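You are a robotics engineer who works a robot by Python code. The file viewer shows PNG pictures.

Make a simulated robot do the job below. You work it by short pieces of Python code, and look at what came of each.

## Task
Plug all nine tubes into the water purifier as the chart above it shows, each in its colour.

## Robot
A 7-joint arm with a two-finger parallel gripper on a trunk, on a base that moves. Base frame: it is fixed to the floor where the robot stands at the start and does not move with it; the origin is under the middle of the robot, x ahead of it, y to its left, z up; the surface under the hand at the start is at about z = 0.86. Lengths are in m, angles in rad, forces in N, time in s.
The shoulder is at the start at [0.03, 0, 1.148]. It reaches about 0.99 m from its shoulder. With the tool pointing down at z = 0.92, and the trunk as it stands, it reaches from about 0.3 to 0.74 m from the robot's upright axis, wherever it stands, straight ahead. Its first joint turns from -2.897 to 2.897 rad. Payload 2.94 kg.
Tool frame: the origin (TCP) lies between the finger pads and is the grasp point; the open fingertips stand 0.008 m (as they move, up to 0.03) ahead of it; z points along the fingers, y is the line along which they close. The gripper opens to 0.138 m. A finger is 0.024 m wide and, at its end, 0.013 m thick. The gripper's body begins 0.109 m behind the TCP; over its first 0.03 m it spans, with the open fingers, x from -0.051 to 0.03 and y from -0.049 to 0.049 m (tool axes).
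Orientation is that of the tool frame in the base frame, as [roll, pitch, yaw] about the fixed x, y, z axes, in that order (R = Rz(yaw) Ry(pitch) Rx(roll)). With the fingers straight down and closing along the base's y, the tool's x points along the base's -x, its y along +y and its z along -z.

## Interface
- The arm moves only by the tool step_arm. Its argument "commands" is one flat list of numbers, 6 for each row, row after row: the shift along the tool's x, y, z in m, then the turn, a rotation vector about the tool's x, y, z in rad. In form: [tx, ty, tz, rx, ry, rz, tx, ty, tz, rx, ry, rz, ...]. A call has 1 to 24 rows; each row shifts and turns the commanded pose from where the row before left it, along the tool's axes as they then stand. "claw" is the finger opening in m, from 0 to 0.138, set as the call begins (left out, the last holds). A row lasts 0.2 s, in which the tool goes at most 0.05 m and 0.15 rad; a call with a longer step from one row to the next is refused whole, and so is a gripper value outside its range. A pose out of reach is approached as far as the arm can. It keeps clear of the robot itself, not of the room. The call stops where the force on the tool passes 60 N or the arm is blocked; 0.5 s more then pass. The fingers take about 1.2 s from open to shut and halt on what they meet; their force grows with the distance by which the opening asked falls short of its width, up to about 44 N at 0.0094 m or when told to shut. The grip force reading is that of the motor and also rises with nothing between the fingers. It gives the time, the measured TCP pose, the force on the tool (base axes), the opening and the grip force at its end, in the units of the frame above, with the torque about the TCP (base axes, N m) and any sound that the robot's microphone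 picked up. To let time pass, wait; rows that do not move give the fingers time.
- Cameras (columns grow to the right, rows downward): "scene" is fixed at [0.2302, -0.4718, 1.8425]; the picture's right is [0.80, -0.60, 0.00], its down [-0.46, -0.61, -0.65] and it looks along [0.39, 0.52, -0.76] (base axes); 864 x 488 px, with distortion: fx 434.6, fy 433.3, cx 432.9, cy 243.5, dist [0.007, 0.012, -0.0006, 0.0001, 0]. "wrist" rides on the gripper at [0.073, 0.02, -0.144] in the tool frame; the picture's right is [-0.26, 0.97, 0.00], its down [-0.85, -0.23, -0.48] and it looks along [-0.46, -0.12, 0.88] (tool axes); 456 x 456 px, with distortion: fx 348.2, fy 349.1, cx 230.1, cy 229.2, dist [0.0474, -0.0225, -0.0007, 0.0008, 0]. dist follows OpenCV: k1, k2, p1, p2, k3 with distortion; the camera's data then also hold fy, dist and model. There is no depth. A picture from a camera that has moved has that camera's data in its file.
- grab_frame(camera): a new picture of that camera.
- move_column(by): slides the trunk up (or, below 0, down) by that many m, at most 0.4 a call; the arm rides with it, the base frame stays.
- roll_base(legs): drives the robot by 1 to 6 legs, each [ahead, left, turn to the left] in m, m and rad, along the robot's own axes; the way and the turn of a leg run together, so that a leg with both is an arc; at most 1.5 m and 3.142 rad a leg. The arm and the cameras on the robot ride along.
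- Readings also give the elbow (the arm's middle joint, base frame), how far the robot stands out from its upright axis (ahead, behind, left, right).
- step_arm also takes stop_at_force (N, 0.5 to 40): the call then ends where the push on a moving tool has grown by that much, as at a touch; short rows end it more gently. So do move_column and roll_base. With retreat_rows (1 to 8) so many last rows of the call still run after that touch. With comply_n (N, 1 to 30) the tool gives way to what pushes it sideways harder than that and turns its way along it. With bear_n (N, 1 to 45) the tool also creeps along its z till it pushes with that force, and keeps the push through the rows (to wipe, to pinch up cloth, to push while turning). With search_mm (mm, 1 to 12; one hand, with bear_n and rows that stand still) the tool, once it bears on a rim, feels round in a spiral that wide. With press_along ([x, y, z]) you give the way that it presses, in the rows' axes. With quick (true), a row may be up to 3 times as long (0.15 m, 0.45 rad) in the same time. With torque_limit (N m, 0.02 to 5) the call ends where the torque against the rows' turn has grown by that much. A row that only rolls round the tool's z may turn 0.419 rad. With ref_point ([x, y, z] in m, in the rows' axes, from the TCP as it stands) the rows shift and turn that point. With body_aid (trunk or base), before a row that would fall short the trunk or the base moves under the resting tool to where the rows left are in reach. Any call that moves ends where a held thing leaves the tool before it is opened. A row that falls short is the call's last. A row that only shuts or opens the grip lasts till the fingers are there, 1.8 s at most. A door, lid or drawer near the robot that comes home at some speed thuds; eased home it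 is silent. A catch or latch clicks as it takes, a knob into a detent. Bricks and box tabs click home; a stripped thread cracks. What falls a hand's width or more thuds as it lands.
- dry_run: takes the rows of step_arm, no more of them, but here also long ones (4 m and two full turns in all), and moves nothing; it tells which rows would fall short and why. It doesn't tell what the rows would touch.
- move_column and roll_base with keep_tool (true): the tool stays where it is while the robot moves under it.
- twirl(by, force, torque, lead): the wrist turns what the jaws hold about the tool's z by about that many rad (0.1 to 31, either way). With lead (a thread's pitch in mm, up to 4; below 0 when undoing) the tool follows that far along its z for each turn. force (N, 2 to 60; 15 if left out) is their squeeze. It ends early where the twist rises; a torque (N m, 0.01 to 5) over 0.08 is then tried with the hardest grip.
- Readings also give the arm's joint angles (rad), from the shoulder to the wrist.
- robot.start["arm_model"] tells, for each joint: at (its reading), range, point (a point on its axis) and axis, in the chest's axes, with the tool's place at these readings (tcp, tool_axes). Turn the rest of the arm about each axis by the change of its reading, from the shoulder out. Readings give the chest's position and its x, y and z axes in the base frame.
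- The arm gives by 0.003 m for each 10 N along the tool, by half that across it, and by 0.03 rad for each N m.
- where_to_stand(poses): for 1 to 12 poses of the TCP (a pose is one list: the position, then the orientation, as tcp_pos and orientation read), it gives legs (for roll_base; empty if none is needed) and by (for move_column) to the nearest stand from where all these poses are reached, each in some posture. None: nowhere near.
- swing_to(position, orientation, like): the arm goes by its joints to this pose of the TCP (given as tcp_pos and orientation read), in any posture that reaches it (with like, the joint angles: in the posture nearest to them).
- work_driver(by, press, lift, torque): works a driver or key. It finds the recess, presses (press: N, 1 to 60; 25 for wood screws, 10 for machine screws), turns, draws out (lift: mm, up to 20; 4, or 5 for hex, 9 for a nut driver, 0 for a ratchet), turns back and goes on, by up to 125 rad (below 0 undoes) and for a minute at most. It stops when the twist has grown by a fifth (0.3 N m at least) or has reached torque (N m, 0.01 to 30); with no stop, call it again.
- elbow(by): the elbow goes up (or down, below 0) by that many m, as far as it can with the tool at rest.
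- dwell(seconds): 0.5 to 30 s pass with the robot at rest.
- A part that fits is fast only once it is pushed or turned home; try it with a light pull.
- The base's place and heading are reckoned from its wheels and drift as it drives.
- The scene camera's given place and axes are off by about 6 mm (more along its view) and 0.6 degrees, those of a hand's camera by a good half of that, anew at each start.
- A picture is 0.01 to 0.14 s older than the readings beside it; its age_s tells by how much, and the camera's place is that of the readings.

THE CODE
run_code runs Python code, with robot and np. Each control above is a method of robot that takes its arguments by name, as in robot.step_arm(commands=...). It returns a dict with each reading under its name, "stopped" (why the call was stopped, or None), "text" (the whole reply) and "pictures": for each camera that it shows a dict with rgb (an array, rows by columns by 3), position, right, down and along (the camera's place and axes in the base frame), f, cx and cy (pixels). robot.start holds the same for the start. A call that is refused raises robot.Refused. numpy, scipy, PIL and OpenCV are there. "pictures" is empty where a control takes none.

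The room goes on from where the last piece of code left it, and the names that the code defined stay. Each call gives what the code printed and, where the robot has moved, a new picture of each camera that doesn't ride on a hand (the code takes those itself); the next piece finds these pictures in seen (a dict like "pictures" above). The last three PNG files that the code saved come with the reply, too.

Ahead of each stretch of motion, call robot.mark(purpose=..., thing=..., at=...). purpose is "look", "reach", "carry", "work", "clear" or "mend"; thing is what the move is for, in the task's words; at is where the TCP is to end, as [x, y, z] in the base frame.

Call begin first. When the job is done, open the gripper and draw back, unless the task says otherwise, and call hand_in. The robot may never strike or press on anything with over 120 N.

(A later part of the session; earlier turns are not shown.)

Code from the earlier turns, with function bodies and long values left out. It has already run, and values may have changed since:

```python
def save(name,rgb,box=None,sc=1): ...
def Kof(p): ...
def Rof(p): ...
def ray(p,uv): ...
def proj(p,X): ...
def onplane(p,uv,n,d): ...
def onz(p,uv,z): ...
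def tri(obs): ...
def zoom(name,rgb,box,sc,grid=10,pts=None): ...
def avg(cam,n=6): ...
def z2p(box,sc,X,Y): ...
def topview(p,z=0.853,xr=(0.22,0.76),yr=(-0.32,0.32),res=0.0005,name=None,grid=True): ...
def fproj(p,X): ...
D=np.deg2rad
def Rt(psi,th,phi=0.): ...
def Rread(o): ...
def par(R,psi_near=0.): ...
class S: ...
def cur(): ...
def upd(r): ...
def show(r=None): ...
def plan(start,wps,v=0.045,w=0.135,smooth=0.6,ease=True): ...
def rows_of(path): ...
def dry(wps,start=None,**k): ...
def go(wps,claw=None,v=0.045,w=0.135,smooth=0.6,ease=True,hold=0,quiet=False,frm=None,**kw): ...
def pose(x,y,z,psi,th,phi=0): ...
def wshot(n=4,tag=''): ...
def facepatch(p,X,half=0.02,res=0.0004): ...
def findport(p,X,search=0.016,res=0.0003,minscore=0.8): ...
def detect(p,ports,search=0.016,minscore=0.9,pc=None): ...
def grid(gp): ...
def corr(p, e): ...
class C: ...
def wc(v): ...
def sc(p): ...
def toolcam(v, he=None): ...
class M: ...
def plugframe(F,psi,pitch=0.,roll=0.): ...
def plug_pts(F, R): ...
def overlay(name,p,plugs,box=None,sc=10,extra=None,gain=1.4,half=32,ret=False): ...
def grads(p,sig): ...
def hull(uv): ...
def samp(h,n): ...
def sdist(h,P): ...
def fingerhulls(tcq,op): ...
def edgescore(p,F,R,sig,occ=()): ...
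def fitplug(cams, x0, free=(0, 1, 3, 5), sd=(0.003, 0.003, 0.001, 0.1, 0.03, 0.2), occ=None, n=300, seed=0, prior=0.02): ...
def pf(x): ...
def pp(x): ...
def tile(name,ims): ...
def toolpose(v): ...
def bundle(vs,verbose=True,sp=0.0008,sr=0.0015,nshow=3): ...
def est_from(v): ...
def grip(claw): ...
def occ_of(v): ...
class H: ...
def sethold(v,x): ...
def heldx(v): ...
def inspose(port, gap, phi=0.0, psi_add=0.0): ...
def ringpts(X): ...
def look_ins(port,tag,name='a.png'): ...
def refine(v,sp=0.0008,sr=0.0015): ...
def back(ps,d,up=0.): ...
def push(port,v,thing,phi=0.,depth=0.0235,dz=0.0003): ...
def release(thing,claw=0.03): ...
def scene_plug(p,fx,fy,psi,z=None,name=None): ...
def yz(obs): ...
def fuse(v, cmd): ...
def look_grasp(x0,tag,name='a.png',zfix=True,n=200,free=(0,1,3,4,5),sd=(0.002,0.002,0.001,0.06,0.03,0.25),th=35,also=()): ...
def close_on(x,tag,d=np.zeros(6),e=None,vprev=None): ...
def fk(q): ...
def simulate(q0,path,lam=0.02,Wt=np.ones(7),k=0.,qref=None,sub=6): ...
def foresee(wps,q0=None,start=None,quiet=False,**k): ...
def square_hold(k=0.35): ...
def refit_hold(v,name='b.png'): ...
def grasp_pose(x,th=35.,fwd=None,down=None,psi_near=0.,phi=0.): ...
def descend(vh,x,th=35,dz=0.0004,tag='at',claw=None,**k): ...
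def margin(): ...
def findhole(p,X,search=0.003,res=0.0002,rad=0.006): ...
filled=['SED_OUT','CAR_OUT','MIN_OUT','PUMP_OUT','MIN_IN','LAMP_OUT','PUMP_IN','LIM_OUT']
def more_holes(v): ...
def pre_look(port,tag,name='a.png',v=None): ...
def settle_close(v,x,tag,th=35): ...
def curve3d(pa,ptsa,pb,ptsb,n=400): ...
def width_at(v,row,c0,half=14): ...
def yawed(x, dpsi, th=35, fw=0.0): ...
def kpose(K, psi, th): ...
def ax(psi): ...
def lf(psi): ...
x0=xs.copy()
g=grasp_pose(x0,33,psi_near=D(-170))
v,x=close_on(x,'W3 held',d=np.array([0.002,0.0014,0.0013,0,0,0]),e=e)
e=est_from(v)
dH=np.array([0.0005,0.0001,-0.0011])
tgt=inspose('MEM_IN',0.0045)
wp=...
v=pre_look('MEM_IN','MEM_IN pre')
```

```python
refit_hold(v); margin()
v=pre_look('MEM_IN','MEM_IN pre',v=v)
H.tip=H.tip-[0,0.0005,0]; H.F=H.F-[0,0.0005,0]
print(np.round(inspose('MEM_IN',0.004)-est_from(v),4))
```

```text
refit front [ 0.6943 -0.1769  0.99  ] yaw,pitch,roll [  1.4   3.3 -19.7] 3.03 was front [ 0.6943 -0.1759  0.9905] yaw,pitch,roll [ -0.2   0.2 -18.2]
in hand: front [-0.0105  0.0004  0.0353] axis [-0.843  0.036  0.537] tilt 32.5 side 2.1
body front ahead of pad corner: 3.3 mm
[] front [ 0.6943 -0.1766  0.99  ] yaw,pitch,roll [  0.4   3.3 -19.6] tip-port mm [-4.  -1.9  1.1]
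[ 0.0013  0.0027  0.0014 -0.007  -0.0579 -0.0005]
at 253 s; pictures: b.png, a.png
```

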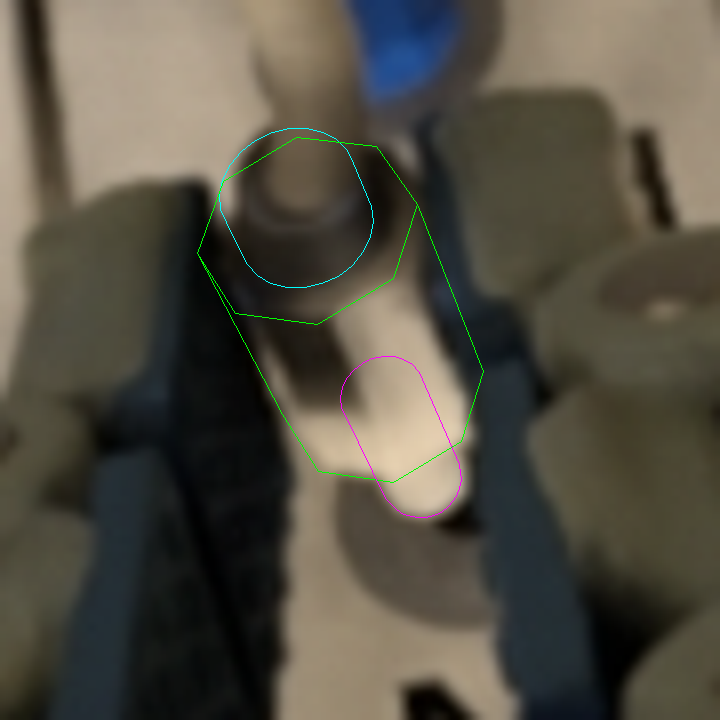

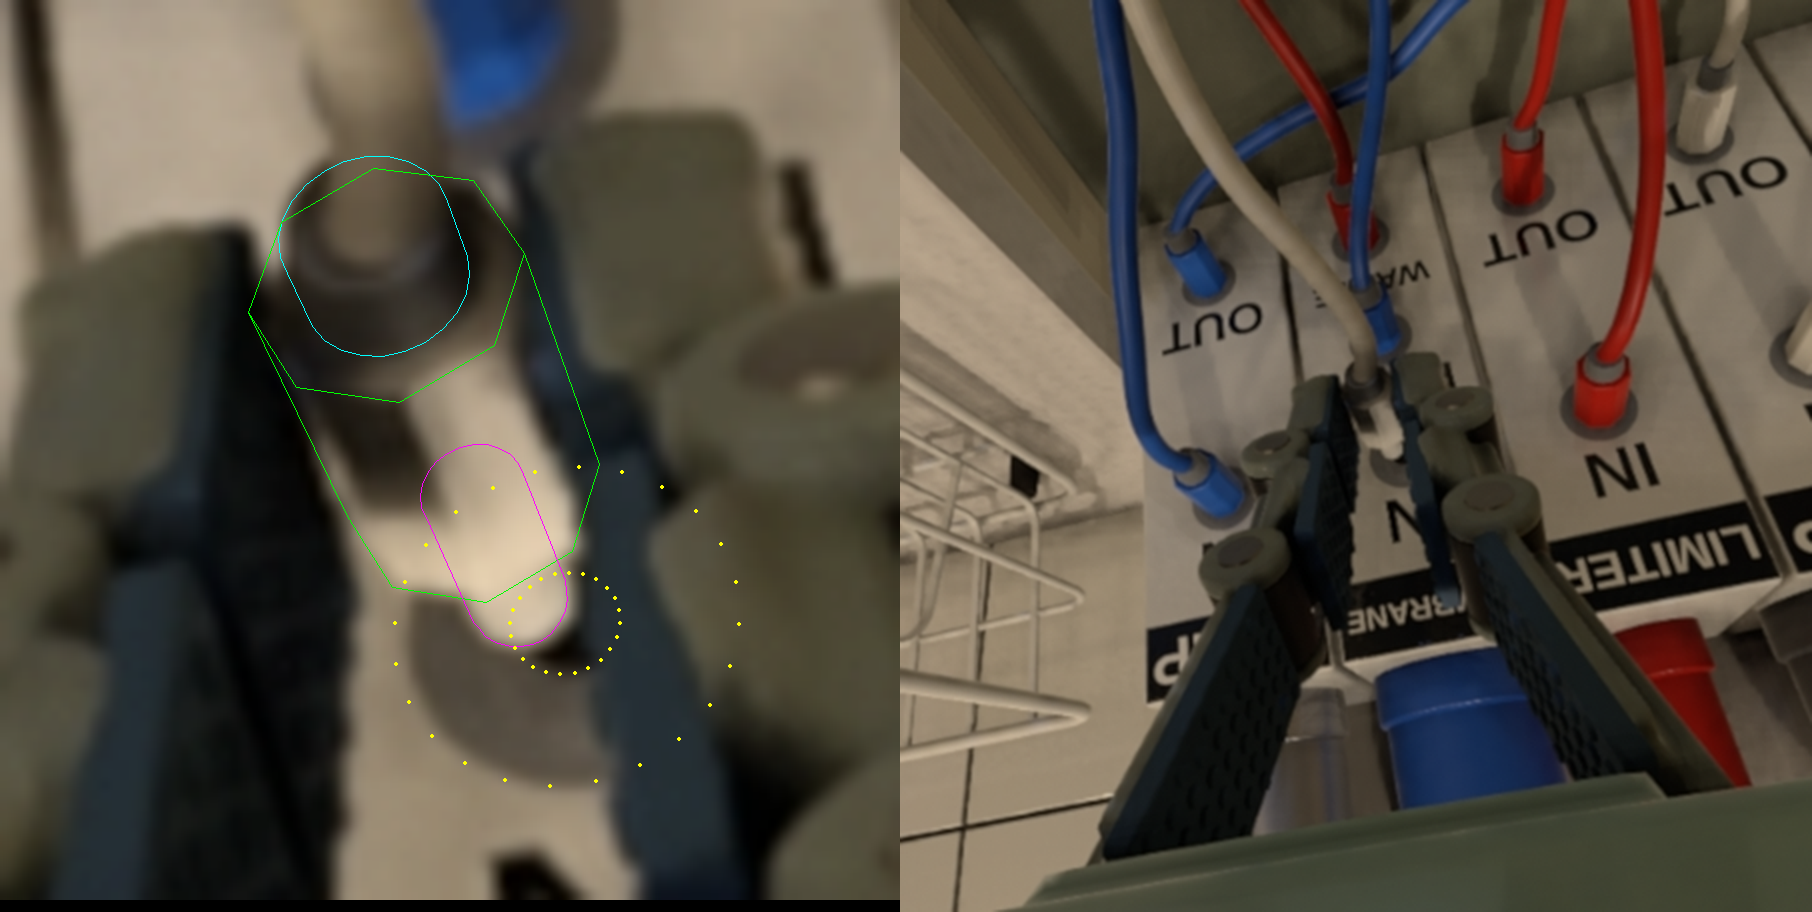

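```python
ok=push('MEM_IN',v,'white tube plug into MEMBRANE IN',dz=0.0)
if ok:
    release('white tube plug'); filled.append('MEM_IN')
p=avg('scene',4); topview(sc(p),z=C.zp,xr=(0.24,0.74),yr=(-0.32,0.32),res=0.0005,name='c.png')
vv=wshot(tag='MEM_IN done'); save('b.png',vv['rgb'],sc=2)
```

```text
t 255.2 tcp [ 0.6867 -0.1742  1.015 ] psi,th,phi [-1.11 31.63 -0.08] F [-15.8, 0.9, 2.9] T [-0.01, 0.26, 0.05] open 0.0149 gf 44.1 stopped None
   q [0.435, 0.628, 0.161, 1.564, 0.162, 0.435, -0.442] elbow [0.2468, -0.0929, 1.4169] chest [-0.0024, -0.0, 1.1462]
    ["joints allow a turn about the tool's z of: [4.014, -3.491]", 'heard: snap']
   err mm [-7.2  0.1  1.1] deg [-0.07 -0.87 -0.08]
snap True tip-port mm [15.9 -0.   0.5]
t 255.9 tcp [ 0.6863 -0.1741  1.0145] psi,th,phi [-0.99 32.49  0.03] F [4.0, -0.9, -3.4] T [-0.01, 0.03, -0.05] open 0.0149 gf 43.9 stopped None
   q [0.449, 0.614, 0.175, 1.593, 0.171, 0.403, -0.454] elbow [0.245, -0.0953, 1.4231] chest [0.0016, -0.0002, 1.1453]
    ["joints allow a turn about the tool's z of: [4.189, -3.491]"]
   err mm [2.7 0.2 0.6] deg [ 0.05 -0.01  0.03]
after pull: tip-port mm [15.9  0.2  0.6]
released 0.0293 [-0.6, -0.2, -0.4]
at 257 s; pictures: scene, c.png, b.png
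```

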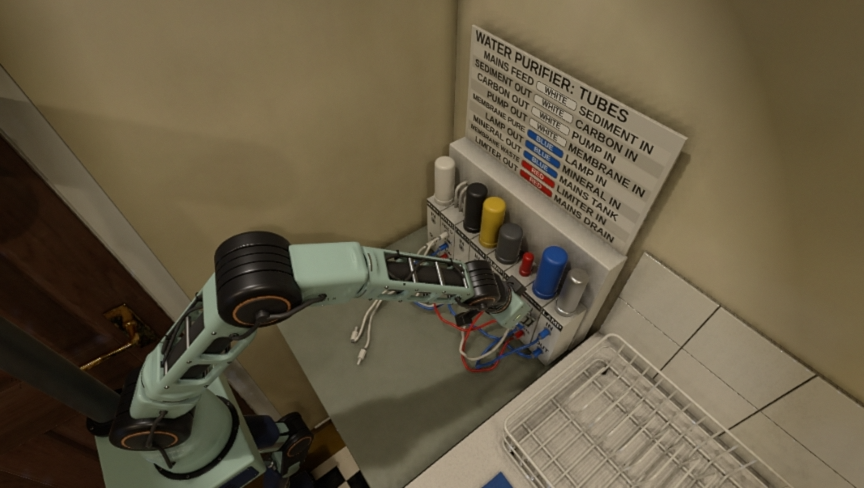

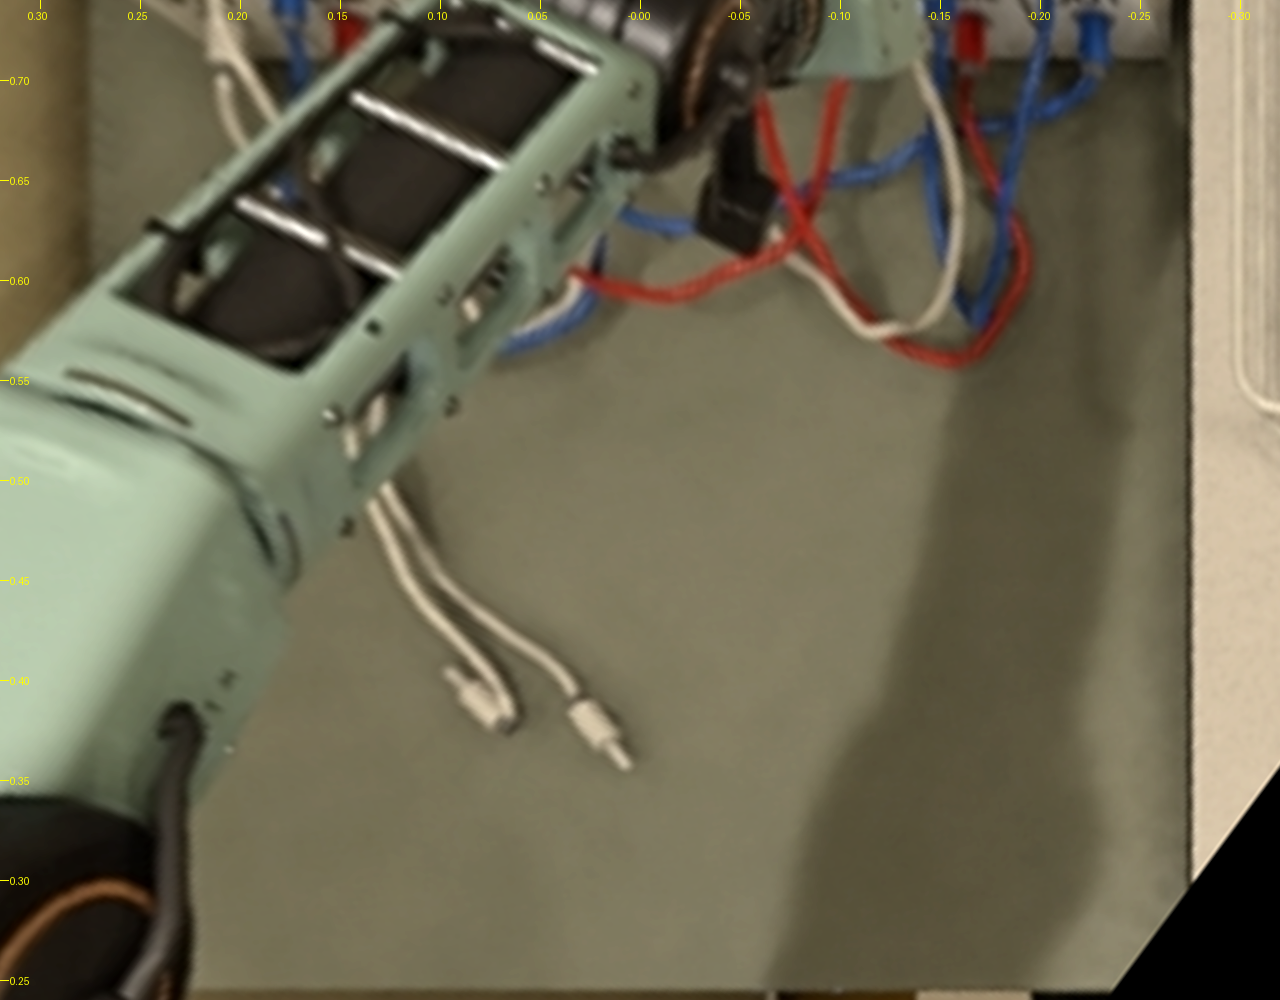

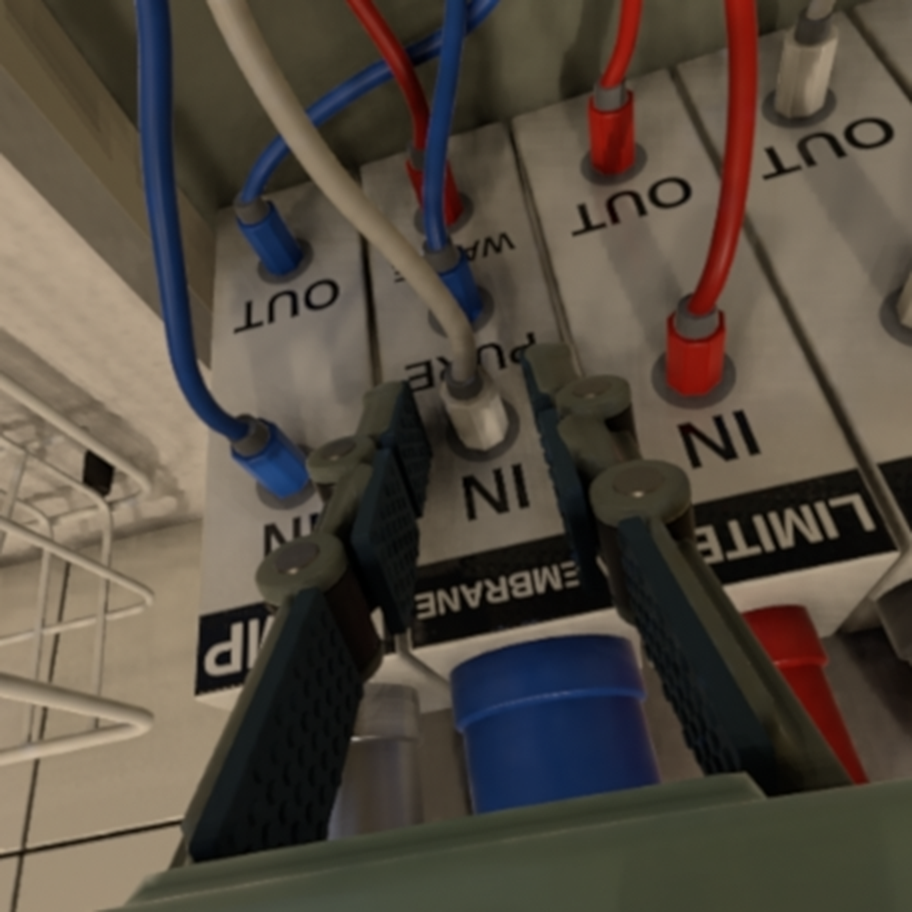

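```python
xs=scene_plug(p,0.396,0.087,45,name='a.png'); x0=xs.copy(); x0[0]-=0.0015
topview(sc(p),z=C.zp,xr=(0.35,0.47),yr=(0.0,0.12),res=0.00012,name='b.png'); psc4=p
e=S.cmd.copy(); print(np.round(e,4),np.round(cur(),4)); e[:3]=0.5*(e[:3]+cur()[:3]-[0.0015,0,0])
p0=np.rad2deg(x0[3]); K0=x0[:3]+0.004*ax(p0)+0.006*lf(p0)+[0,0,-0.004]
hov=kpose(K0+[0,0,0.034],p0,20)
wp=[back(e,0.04,0.005),pose(0.57,-0.11,1.05,12,27),pose(0.45,0.04,0.99,38,21),hov]
foresee(wp+[kpose(K0,p0,20)],start=e); r=dry(wp+[kpose(K0,p0,20)],start=e); print(hov)
```

```text
scene fit front [0.3963 0.0853 0.8679] yaw,pitch,roll [49.6  0.   0. ] 3.15
[ 0.6836 -0.1743  1.0139 -0.0182  0.5672  0.    ] [ 0.6864 -0.1741  1.0146 -0.0199  0.566  -0.0005]
12 rows; elbow y -0.10..-0.04 zmin 1.42; wrist y -0.17..0.02 xmax 0.54; cam xmax 0.53 y -0.15..0.01 zmin 1.005; err 0.0010; max dq 0.12 
    margins [2.24 1.44 1.94 0.12 2.55 1.5  1.93] end q [ 0.46  0.43  0.58  2.45  0.26  0.08 -1.07] elbow [ 0.2  -0.06  1.46]
12 rows; every row is in reach
[0.39417359 0.09381318 0.92716558 0.86604378 0.34906585 0.        ]
at 257 s; pictures: scene, a.png, b.png
```

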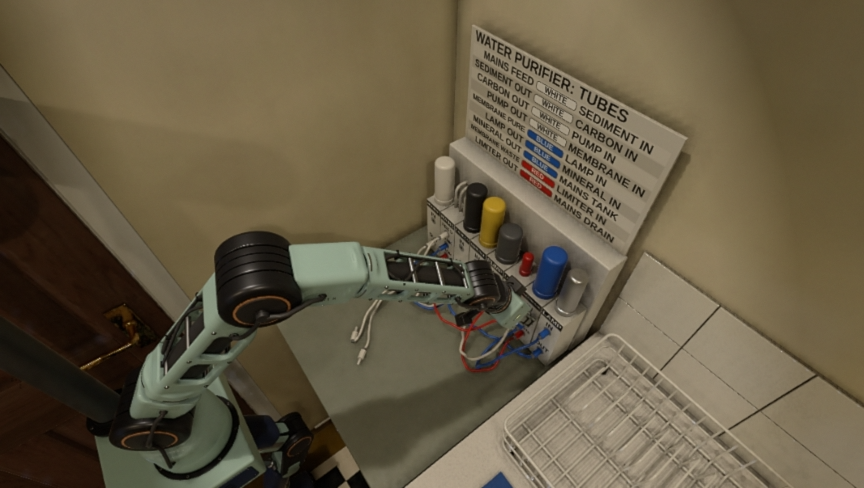

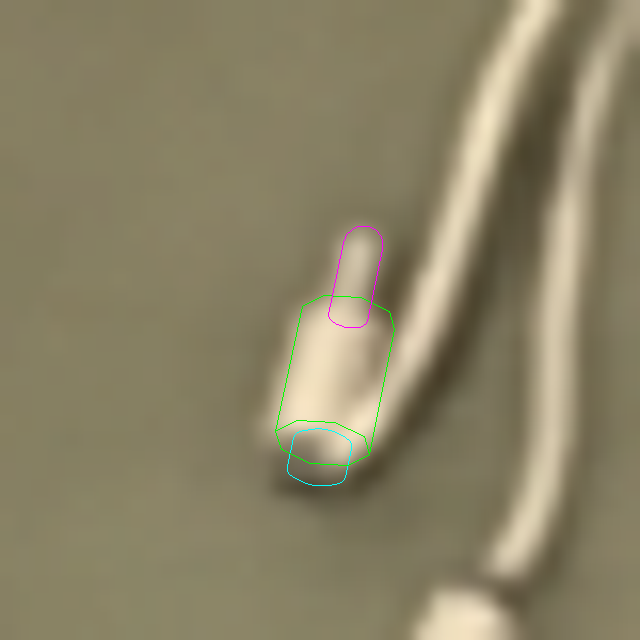

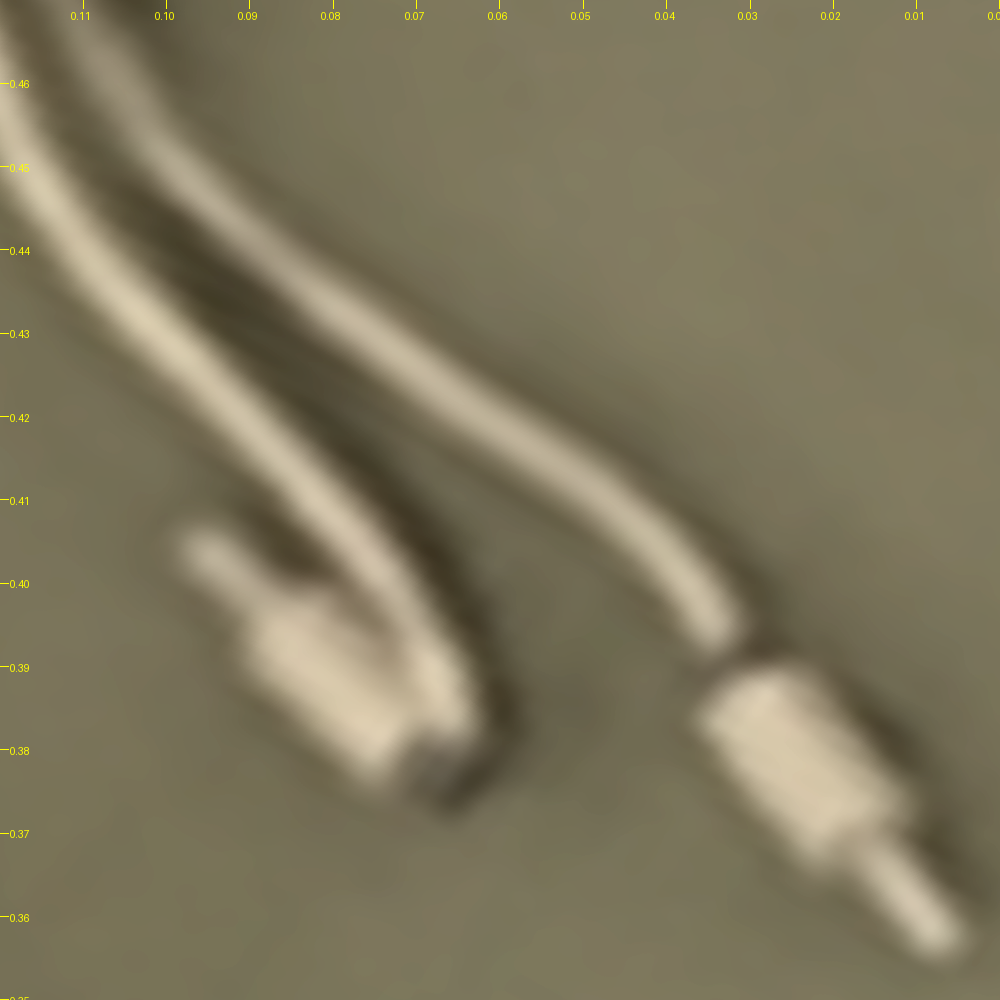

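```python
robot.mark(purpose='reach',thing='white tube from MAINS FEED, free plug',at=[float(x) for x in kpose(K0,p0,20)[:3]])
r=go(wp,frm=e,claw=0.028)
v,x=look_grasp(x0,'W4 hover',th=33,sd=(0.002,0.002,0.001,0.08,0.03,0.25),n=300)
topview(wc(v),z=C.zp,xr=(0.35,0.47),yr=(0.0,0.12),res=0.00012,name='b.png')
```

```text
t 260.3 tcp [0.3929 0.0934 0.9293] psi,th,phi [49.76 19.88 -0.02] F [-0.6, -0.2, 1.2] T [0.02, 0.03, 0.02] open 0.0278 gf 0.2 stopped None
   q [0.517, 0.307, 0.639, 2.445, 0.305, 0.208, -1.082] elbow [0.1571, -0.0456, 1.4832] chest [-0.0004, -0.0001, 1.1463]
    ["joints allow a turn about the tool's z of: [4.887, -3.316]"]
   err mm [-1.3 -0.4  2.1] deg [ 0.14 -0.12 -0.02]
[] front [0.3926 0.0851 0.8679] yaw,pitch,roll [47.3  0.6 -1.7] 4.48
correction mm [-18.8 -28.2 -37.4] [-2.4 13.1  0. ]
at 260 s; pictures: scene, a.png, b.png
```

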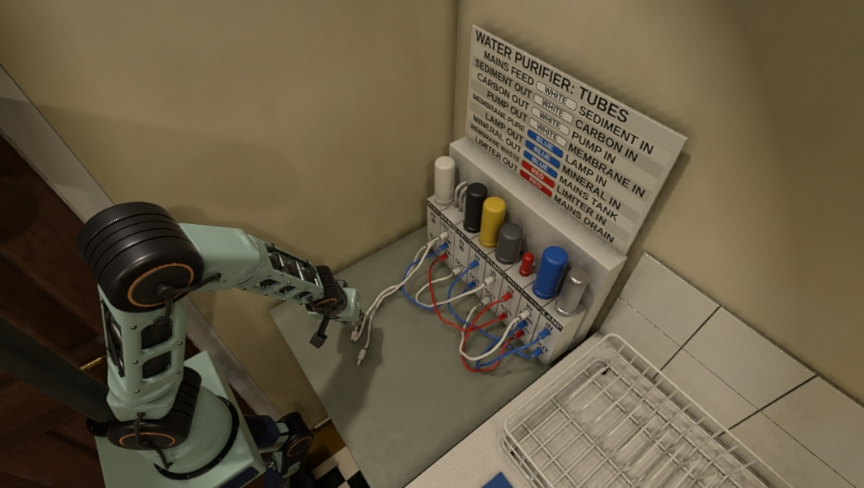

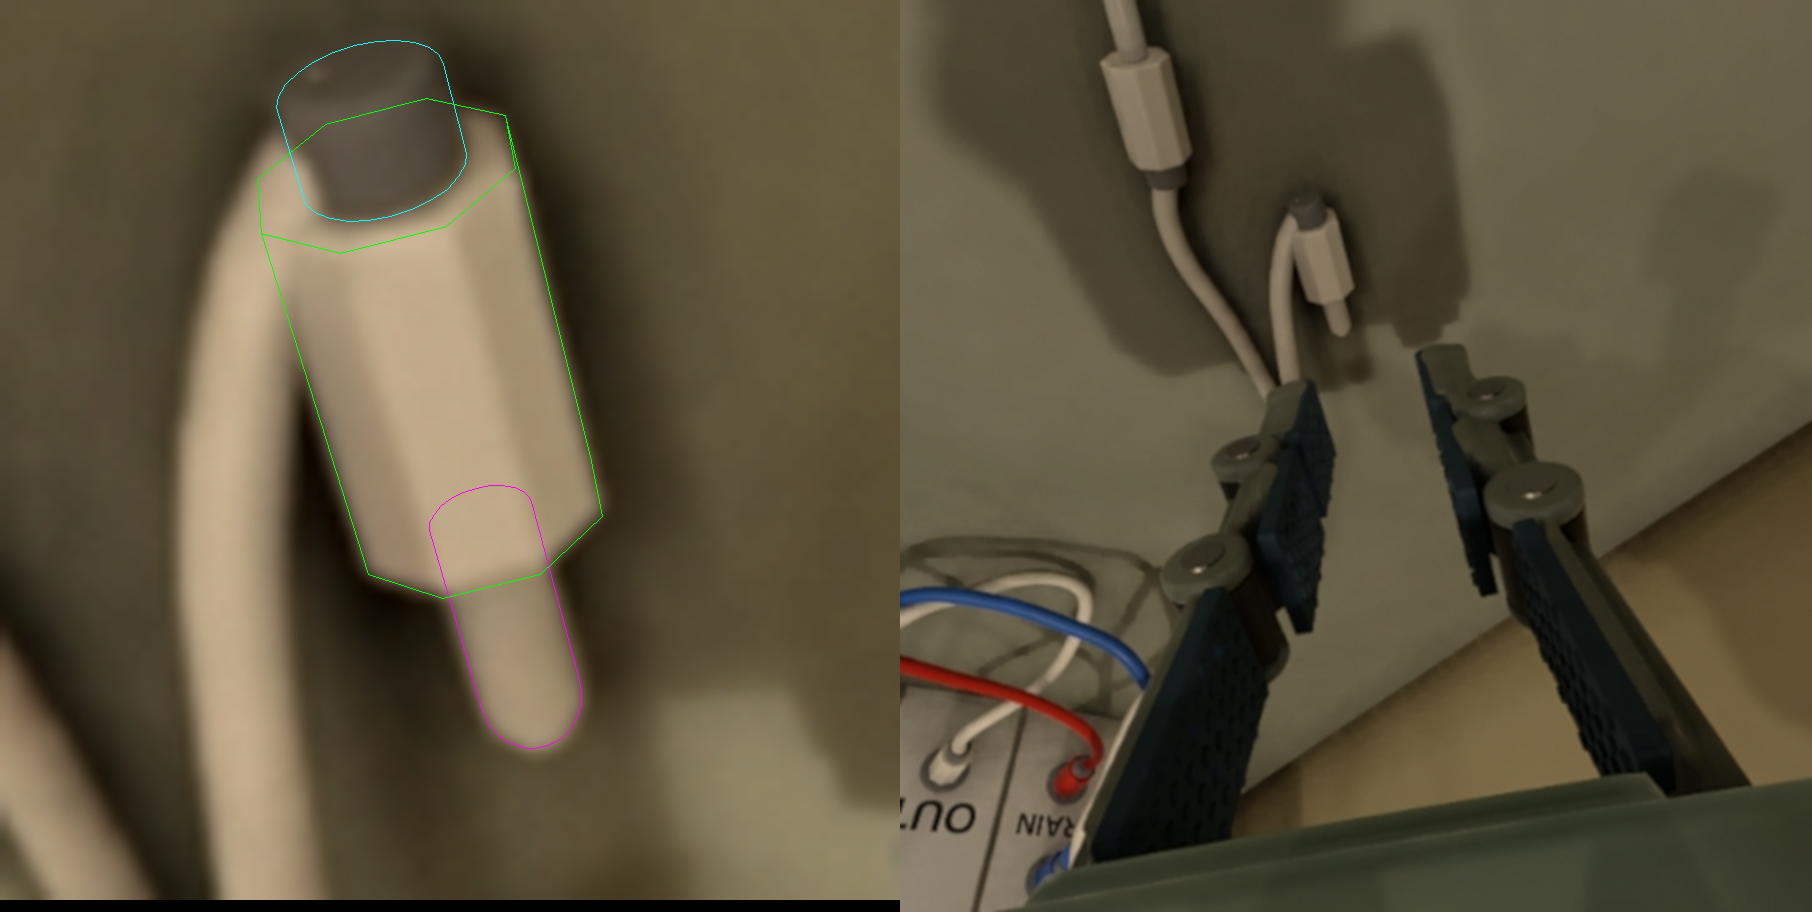

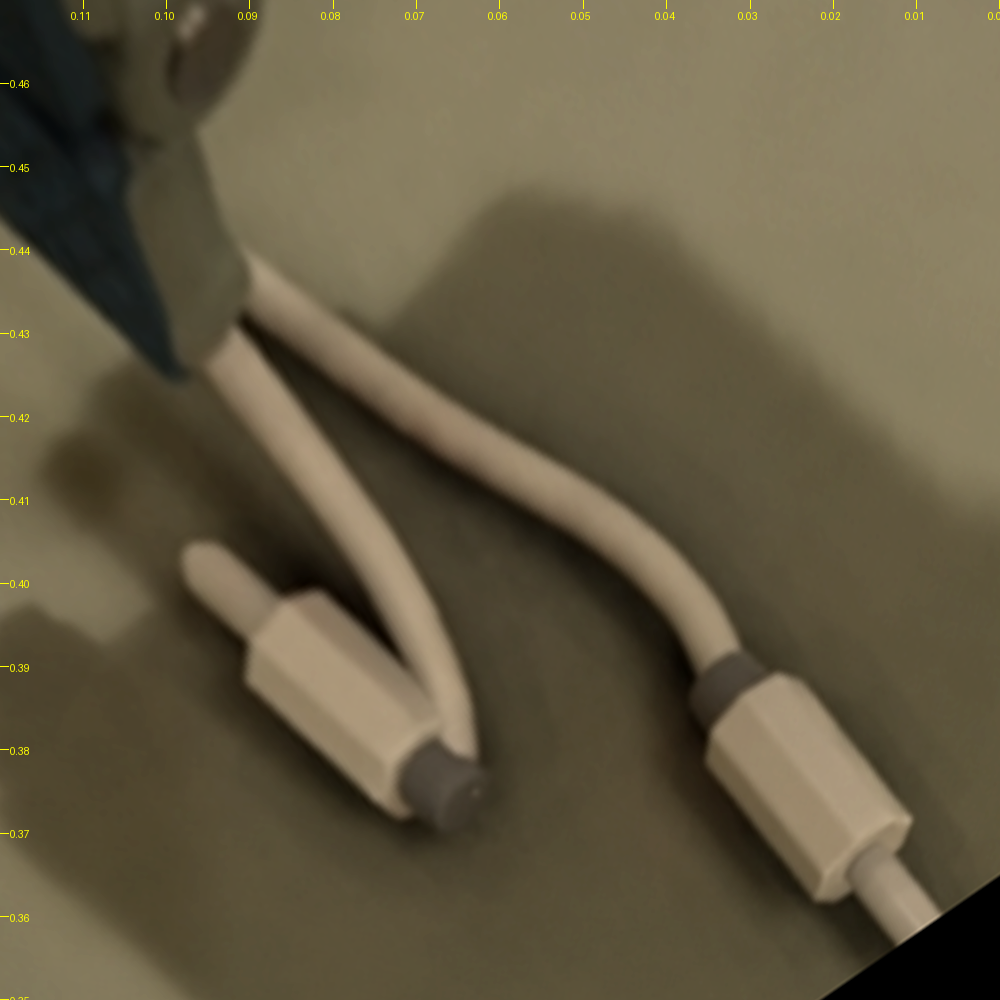

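```python
e=est_from(v); p0=np.rad2deg(x[3]); P=x[:3]-0.027*ax(p0); P[2]=C.zt; print(np.round(e,4),P)
def KK(a,r,c,h,th): return kpose(P+r*ax(a)+(0.014-c)*lf(a)+[0,0,h],a,th)
sw1=[KK(p0,0.033,-0.004,0.025,20),KK(p0,0.033,-0.002,0.0125,20),KK(p0,0.033,0.005,0.011,20),KK(p0,0.032,0.0052,0.003,20)]
sw2=[KK(a,0.032,0.0032,0.003,t) for a,t in((62,22),(80,25),(100,28),(120,31),(140,33))]+[KK(140,0.029,0.009,0.003,33)]
q1=foresee(sw1,start=e,v=0.008,smooth=0.15); foresee(sw2,q0=q1,start=sw1[-1],v=0.012,smooth=0.3); r=dry(sw1+sw2,start=e)
```

```text
[ 0.393   0.0934  0.9289  0.8678  0.3475 -0.0004] [0.37426142 0.06520744 0.86167758]
7 rows; elbow y -0.06..-0.05 zmin 1.46; wrist y 0.02..0.03 xmax 0.33; cam xmax 0.29 y 0.01..0.02 zmin 1.006; err 0.0015; max dq 0.03 
    margins [2.35 1.64 1.93 0.09 2.54 1.8  1.92] end q [ 0.43  0.42  0.57  2.47  0.29  0.06 -1.05] elbow [ 0.19 -0.06  1.46]
14 rows; elbow y -0.19..-0.06 zmin 1.35; wrist y -0.04..0.03 xmax 0.47; cam xmax 0.46 y -0.06..0.01 zmin 0.973; err 0.0000; max dq 0.10 
    margins [1.98 1.15 1.64 0.1  2.51 1.02 0.9 ] end q [ 0.77  0.91  0.93  2.01 -0.35  0.98 -2.1 ] elbow [ 0.26 -0.19  1.35]
17 rows; every row is in reach
at 260 s; pictures: scene
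```

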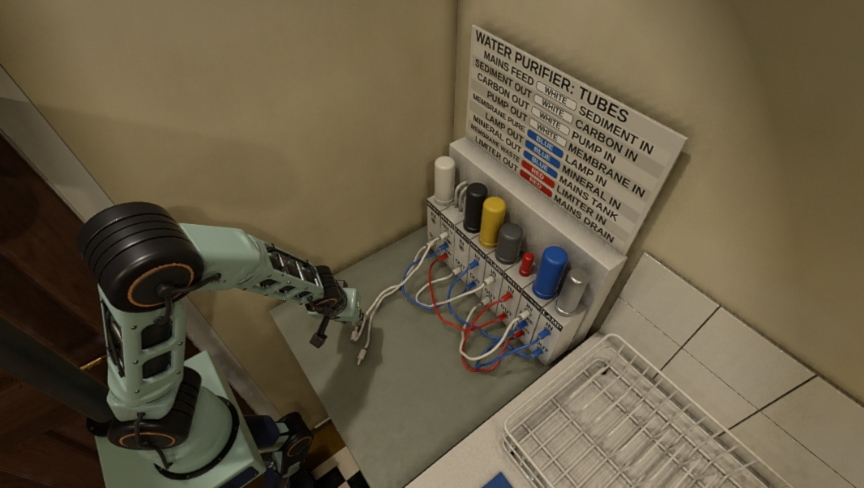

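```python
robot.mark(purpose='mend',thing='white tube from MAINS FEED, folded plug',at=[float(x) for x in sw2[-1][:3]])
r=go(sw1,frm=e,v=0.006,smooth=0.1,ease=False)
v,x2=look_grasp(x,'W4 wedge',th=33,zfix=False,sd=(0.003,0.003,0.001,0.12,0.03,0.25),n=300)
```

```text
t 262.3 tcp [0.3921 0.0986 0.8925] psi,th,phi [47.33 19.94  0.09] F [-0.4, 0.2, 0.1] T [-0.03, 0.0, -0.01] open 0.0278 gf 0.1 stopped None
   q [0.421, 0.422, 0.562, 2.464, 0.283, 0.058, -1.037] elbow [0.1946, -0.055, 1.4639] chest [-0.0003, -0.0001, 1.1463]
    ["joints allow a turn about the tool's z of: [5.061, -3.491]"]
   err mm [ 1.2  2.3 -1.5] deg [-0.   -0.06  0.09]
[] front [0.3939 0.085  0.8679] yaw,pitch,roll [50.1  1.1  6.2] 4.37
correction mm [-15.2 -33.   -1.6] [ 2.7 13.  -0.1]
at 262 s; pictures: scene, a.png
```

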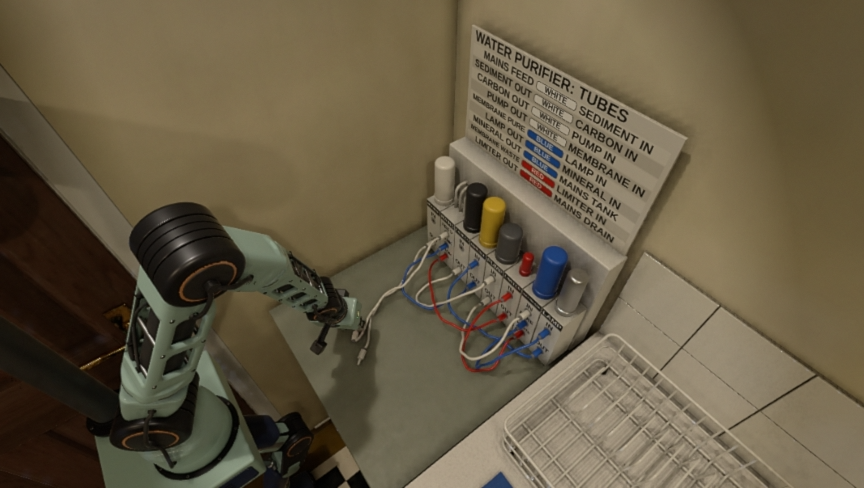

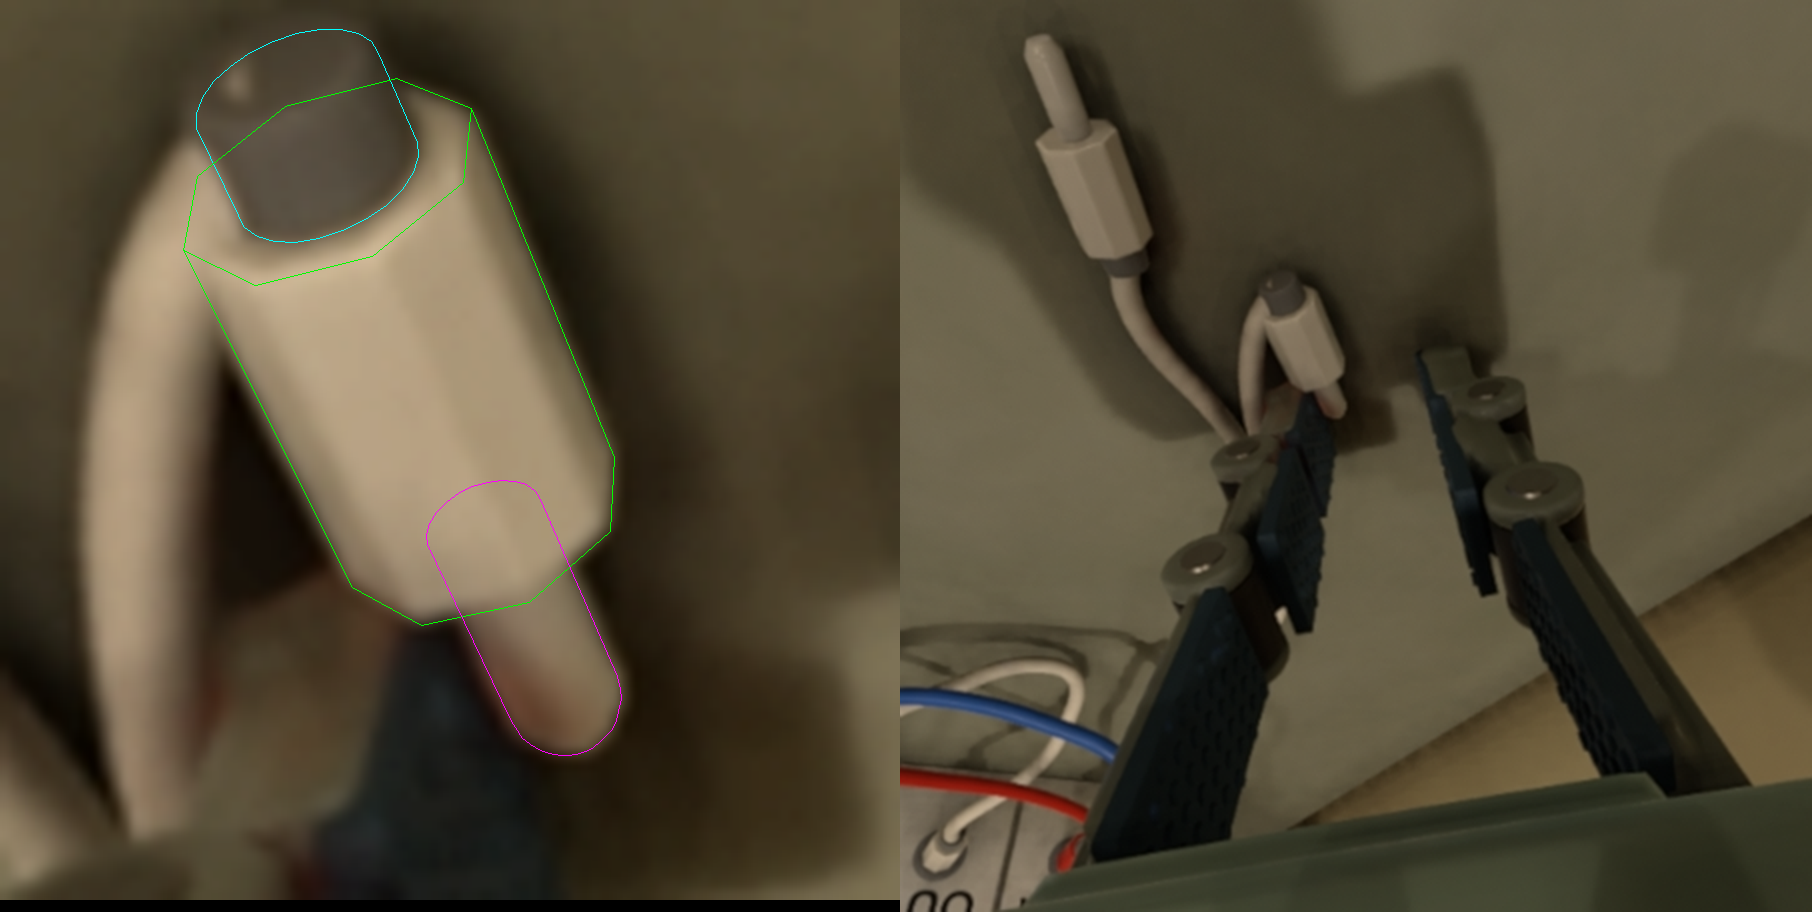

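```python
e=est_from(v); p0=np.rad2deg(x2[3]); P=x2[:3]-0.027*ax(p0); P[2]=C.zt
sw2=[KK(a,0.032,0.0032,0.003,t) for a,t in((62,22),(80,25),(100,28),(120,31),(140,33))]+[KK(140,0.029,0.009,0.003,33)]
r=go(sw2,frm=e,v=0.012,smooth=0.3)
xe=x2.copy(); xe[:2]=(P+0.027*ax(140))[:2]; xe[3]=D(140)
v,x=look_grasp(xe,'W4 swung',th=33,sd=(0.005,0.005,0.001,0.2,0.03,0.3),n=500)
topview(wc(v),z=C.zp,xr=(0.32,0.44),yr=(0.0,0.12),res=0.00012,name='b.png')
```

```text
t 265.8 tcp [0.3533 0.0764 0.8934] psi,th,phi [139.82  33.12  -0.02] F [-0.8, 0.8, 0.3] T [0.01, -0.04, 0.01] open 0.0278 gf 0.6 stopped None
   q [0.775, 0.911, 0.929, 2.011, -0.353, 0.988, -2.096] elbow [0.2605, -0.1874, 1.3524] chest [-0.0003, -0.0, 1.1465]
    ["joints allow a turn about the tool's z of: [6.283, -1.571]"]
   err mm [-1.3  0.2 -0.3] deg [-0.18  0.12 -0.02]
[] front [0.3571 0.0802 0.8679] yaw,pitch,roll [137.2  -1.6   0.1] 3.7
correction mm [ 23.4 -14.4  -2.2] [-2.6 -0.1  0. ]
at 266 s; pictures: scene, a.png, b.png
```

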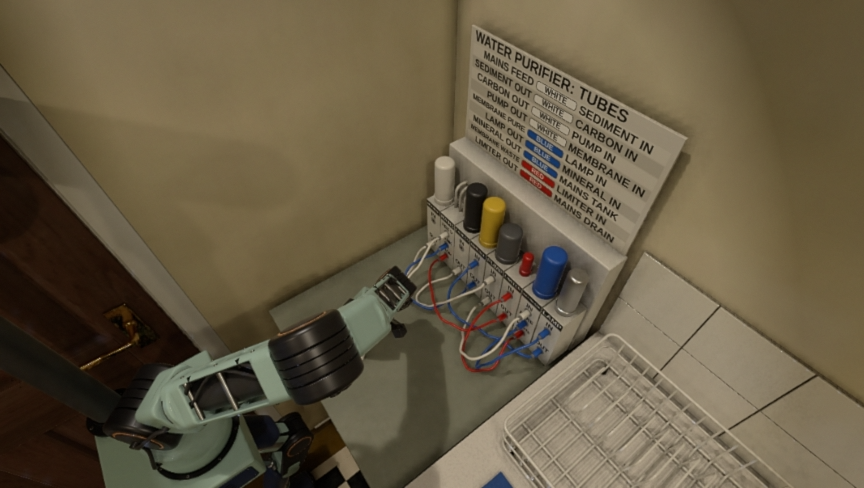

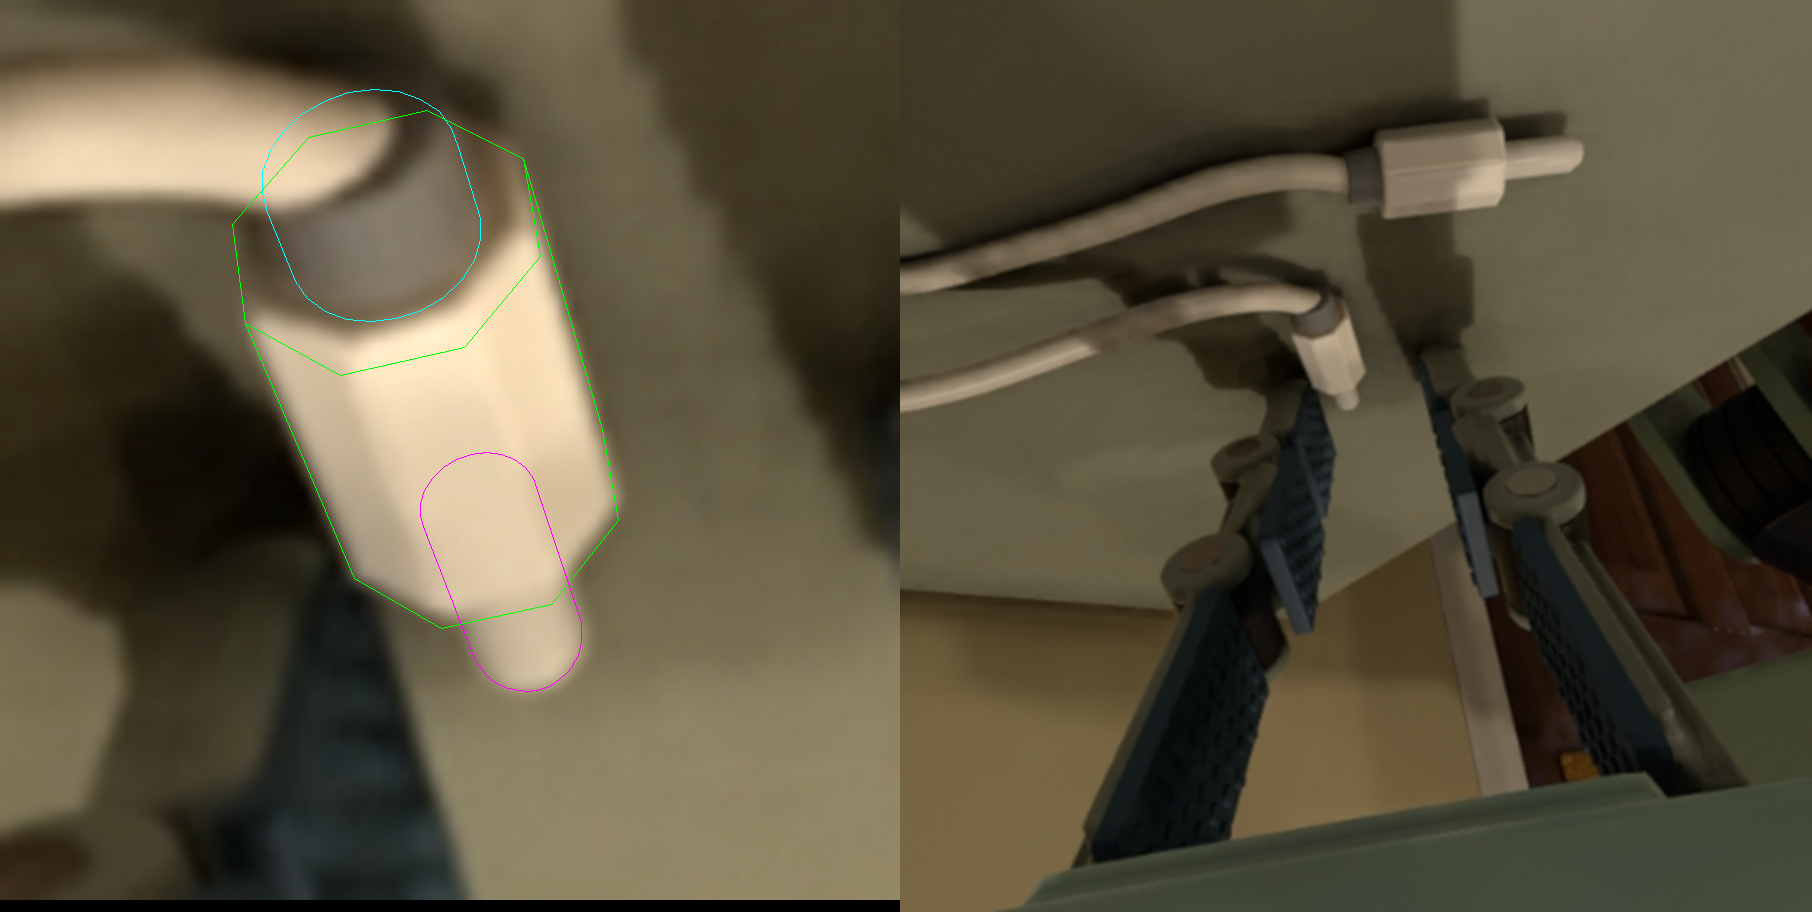

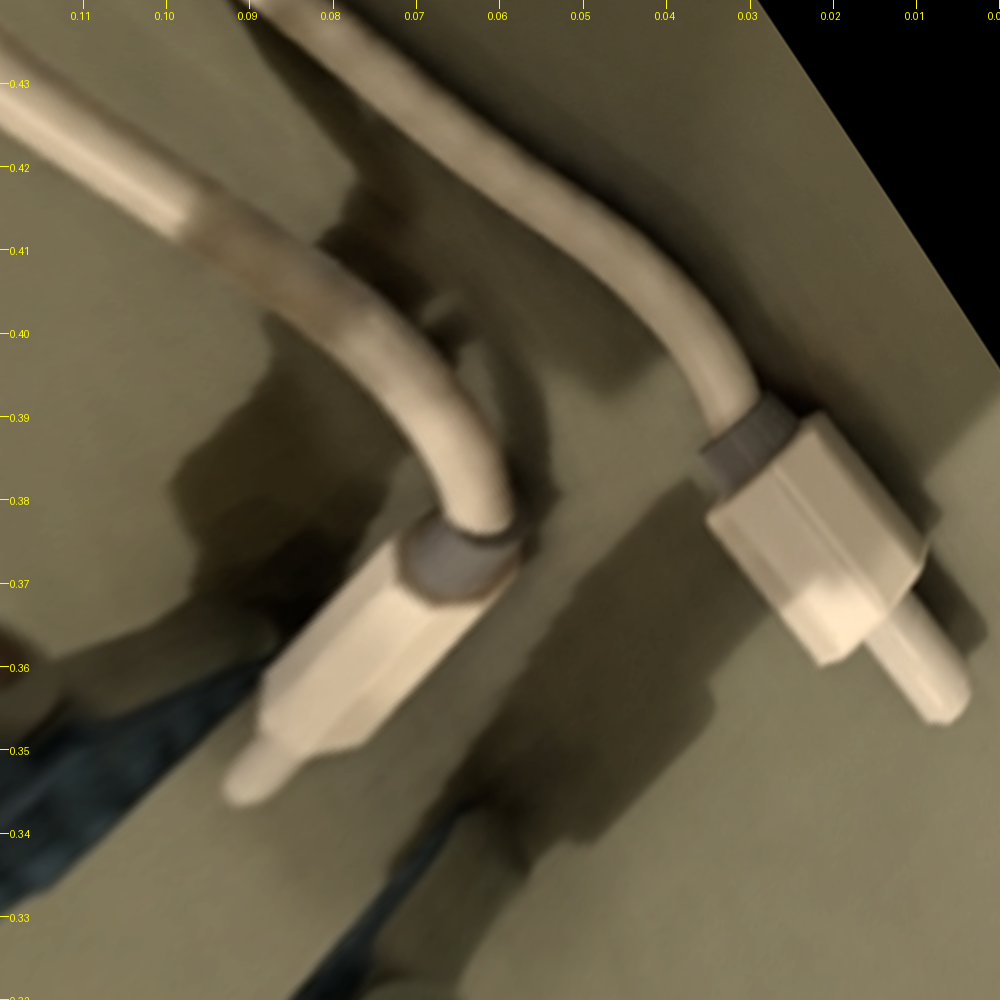

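```python
e=est_from(v); g=grasp_pose(x,33,psi_near=e[3]); g[2]+=0.0007
robot.mark(purpose='reach',thing='white tube from MAINS FEED, free plug',at=[float(x) for x in g[:3]])
mid=0.5*(e+g); mid[:3]+=-0.002*lf(137)
r=go([mid,g],frm=e,v=0.012,smooth=0.3,claw=0.024)
v,x=look_grasp(x,'W4 at',th=33,zfix=False)
```

```text
t 266.8 tcp [0.3778 0.062  0.8927] psi,th,phi [137.36  33.17  -0.02] F [0.8, 0.2, -0.6] T [-0.01, 0.02, 0.01] open 0.0236 gf 0.0 stopped None
   q [0.784, 0.937, 0.909, 1.937, -0.346, 1.023, -2.107] elbow [0.261, -0.1938, 1.343] chest [-0.0003, -0.0002, 1.1465]
    ["joints allow a turn about the tool's z of: [6.283, -1.571]"]
   err mm [0.8 0.2 0.5] deg [ 0.11  0.17 -0.02]
[] front [0.3576 0.0782 0.8679] yaw,pitch,roll [138.5  -2.3  -4.2] 3.05
correction mm [ 0.1 -1.  -0.9] [ 1.1 -0.2  0. ]
at 267 s; pictures: scene, a.png
```

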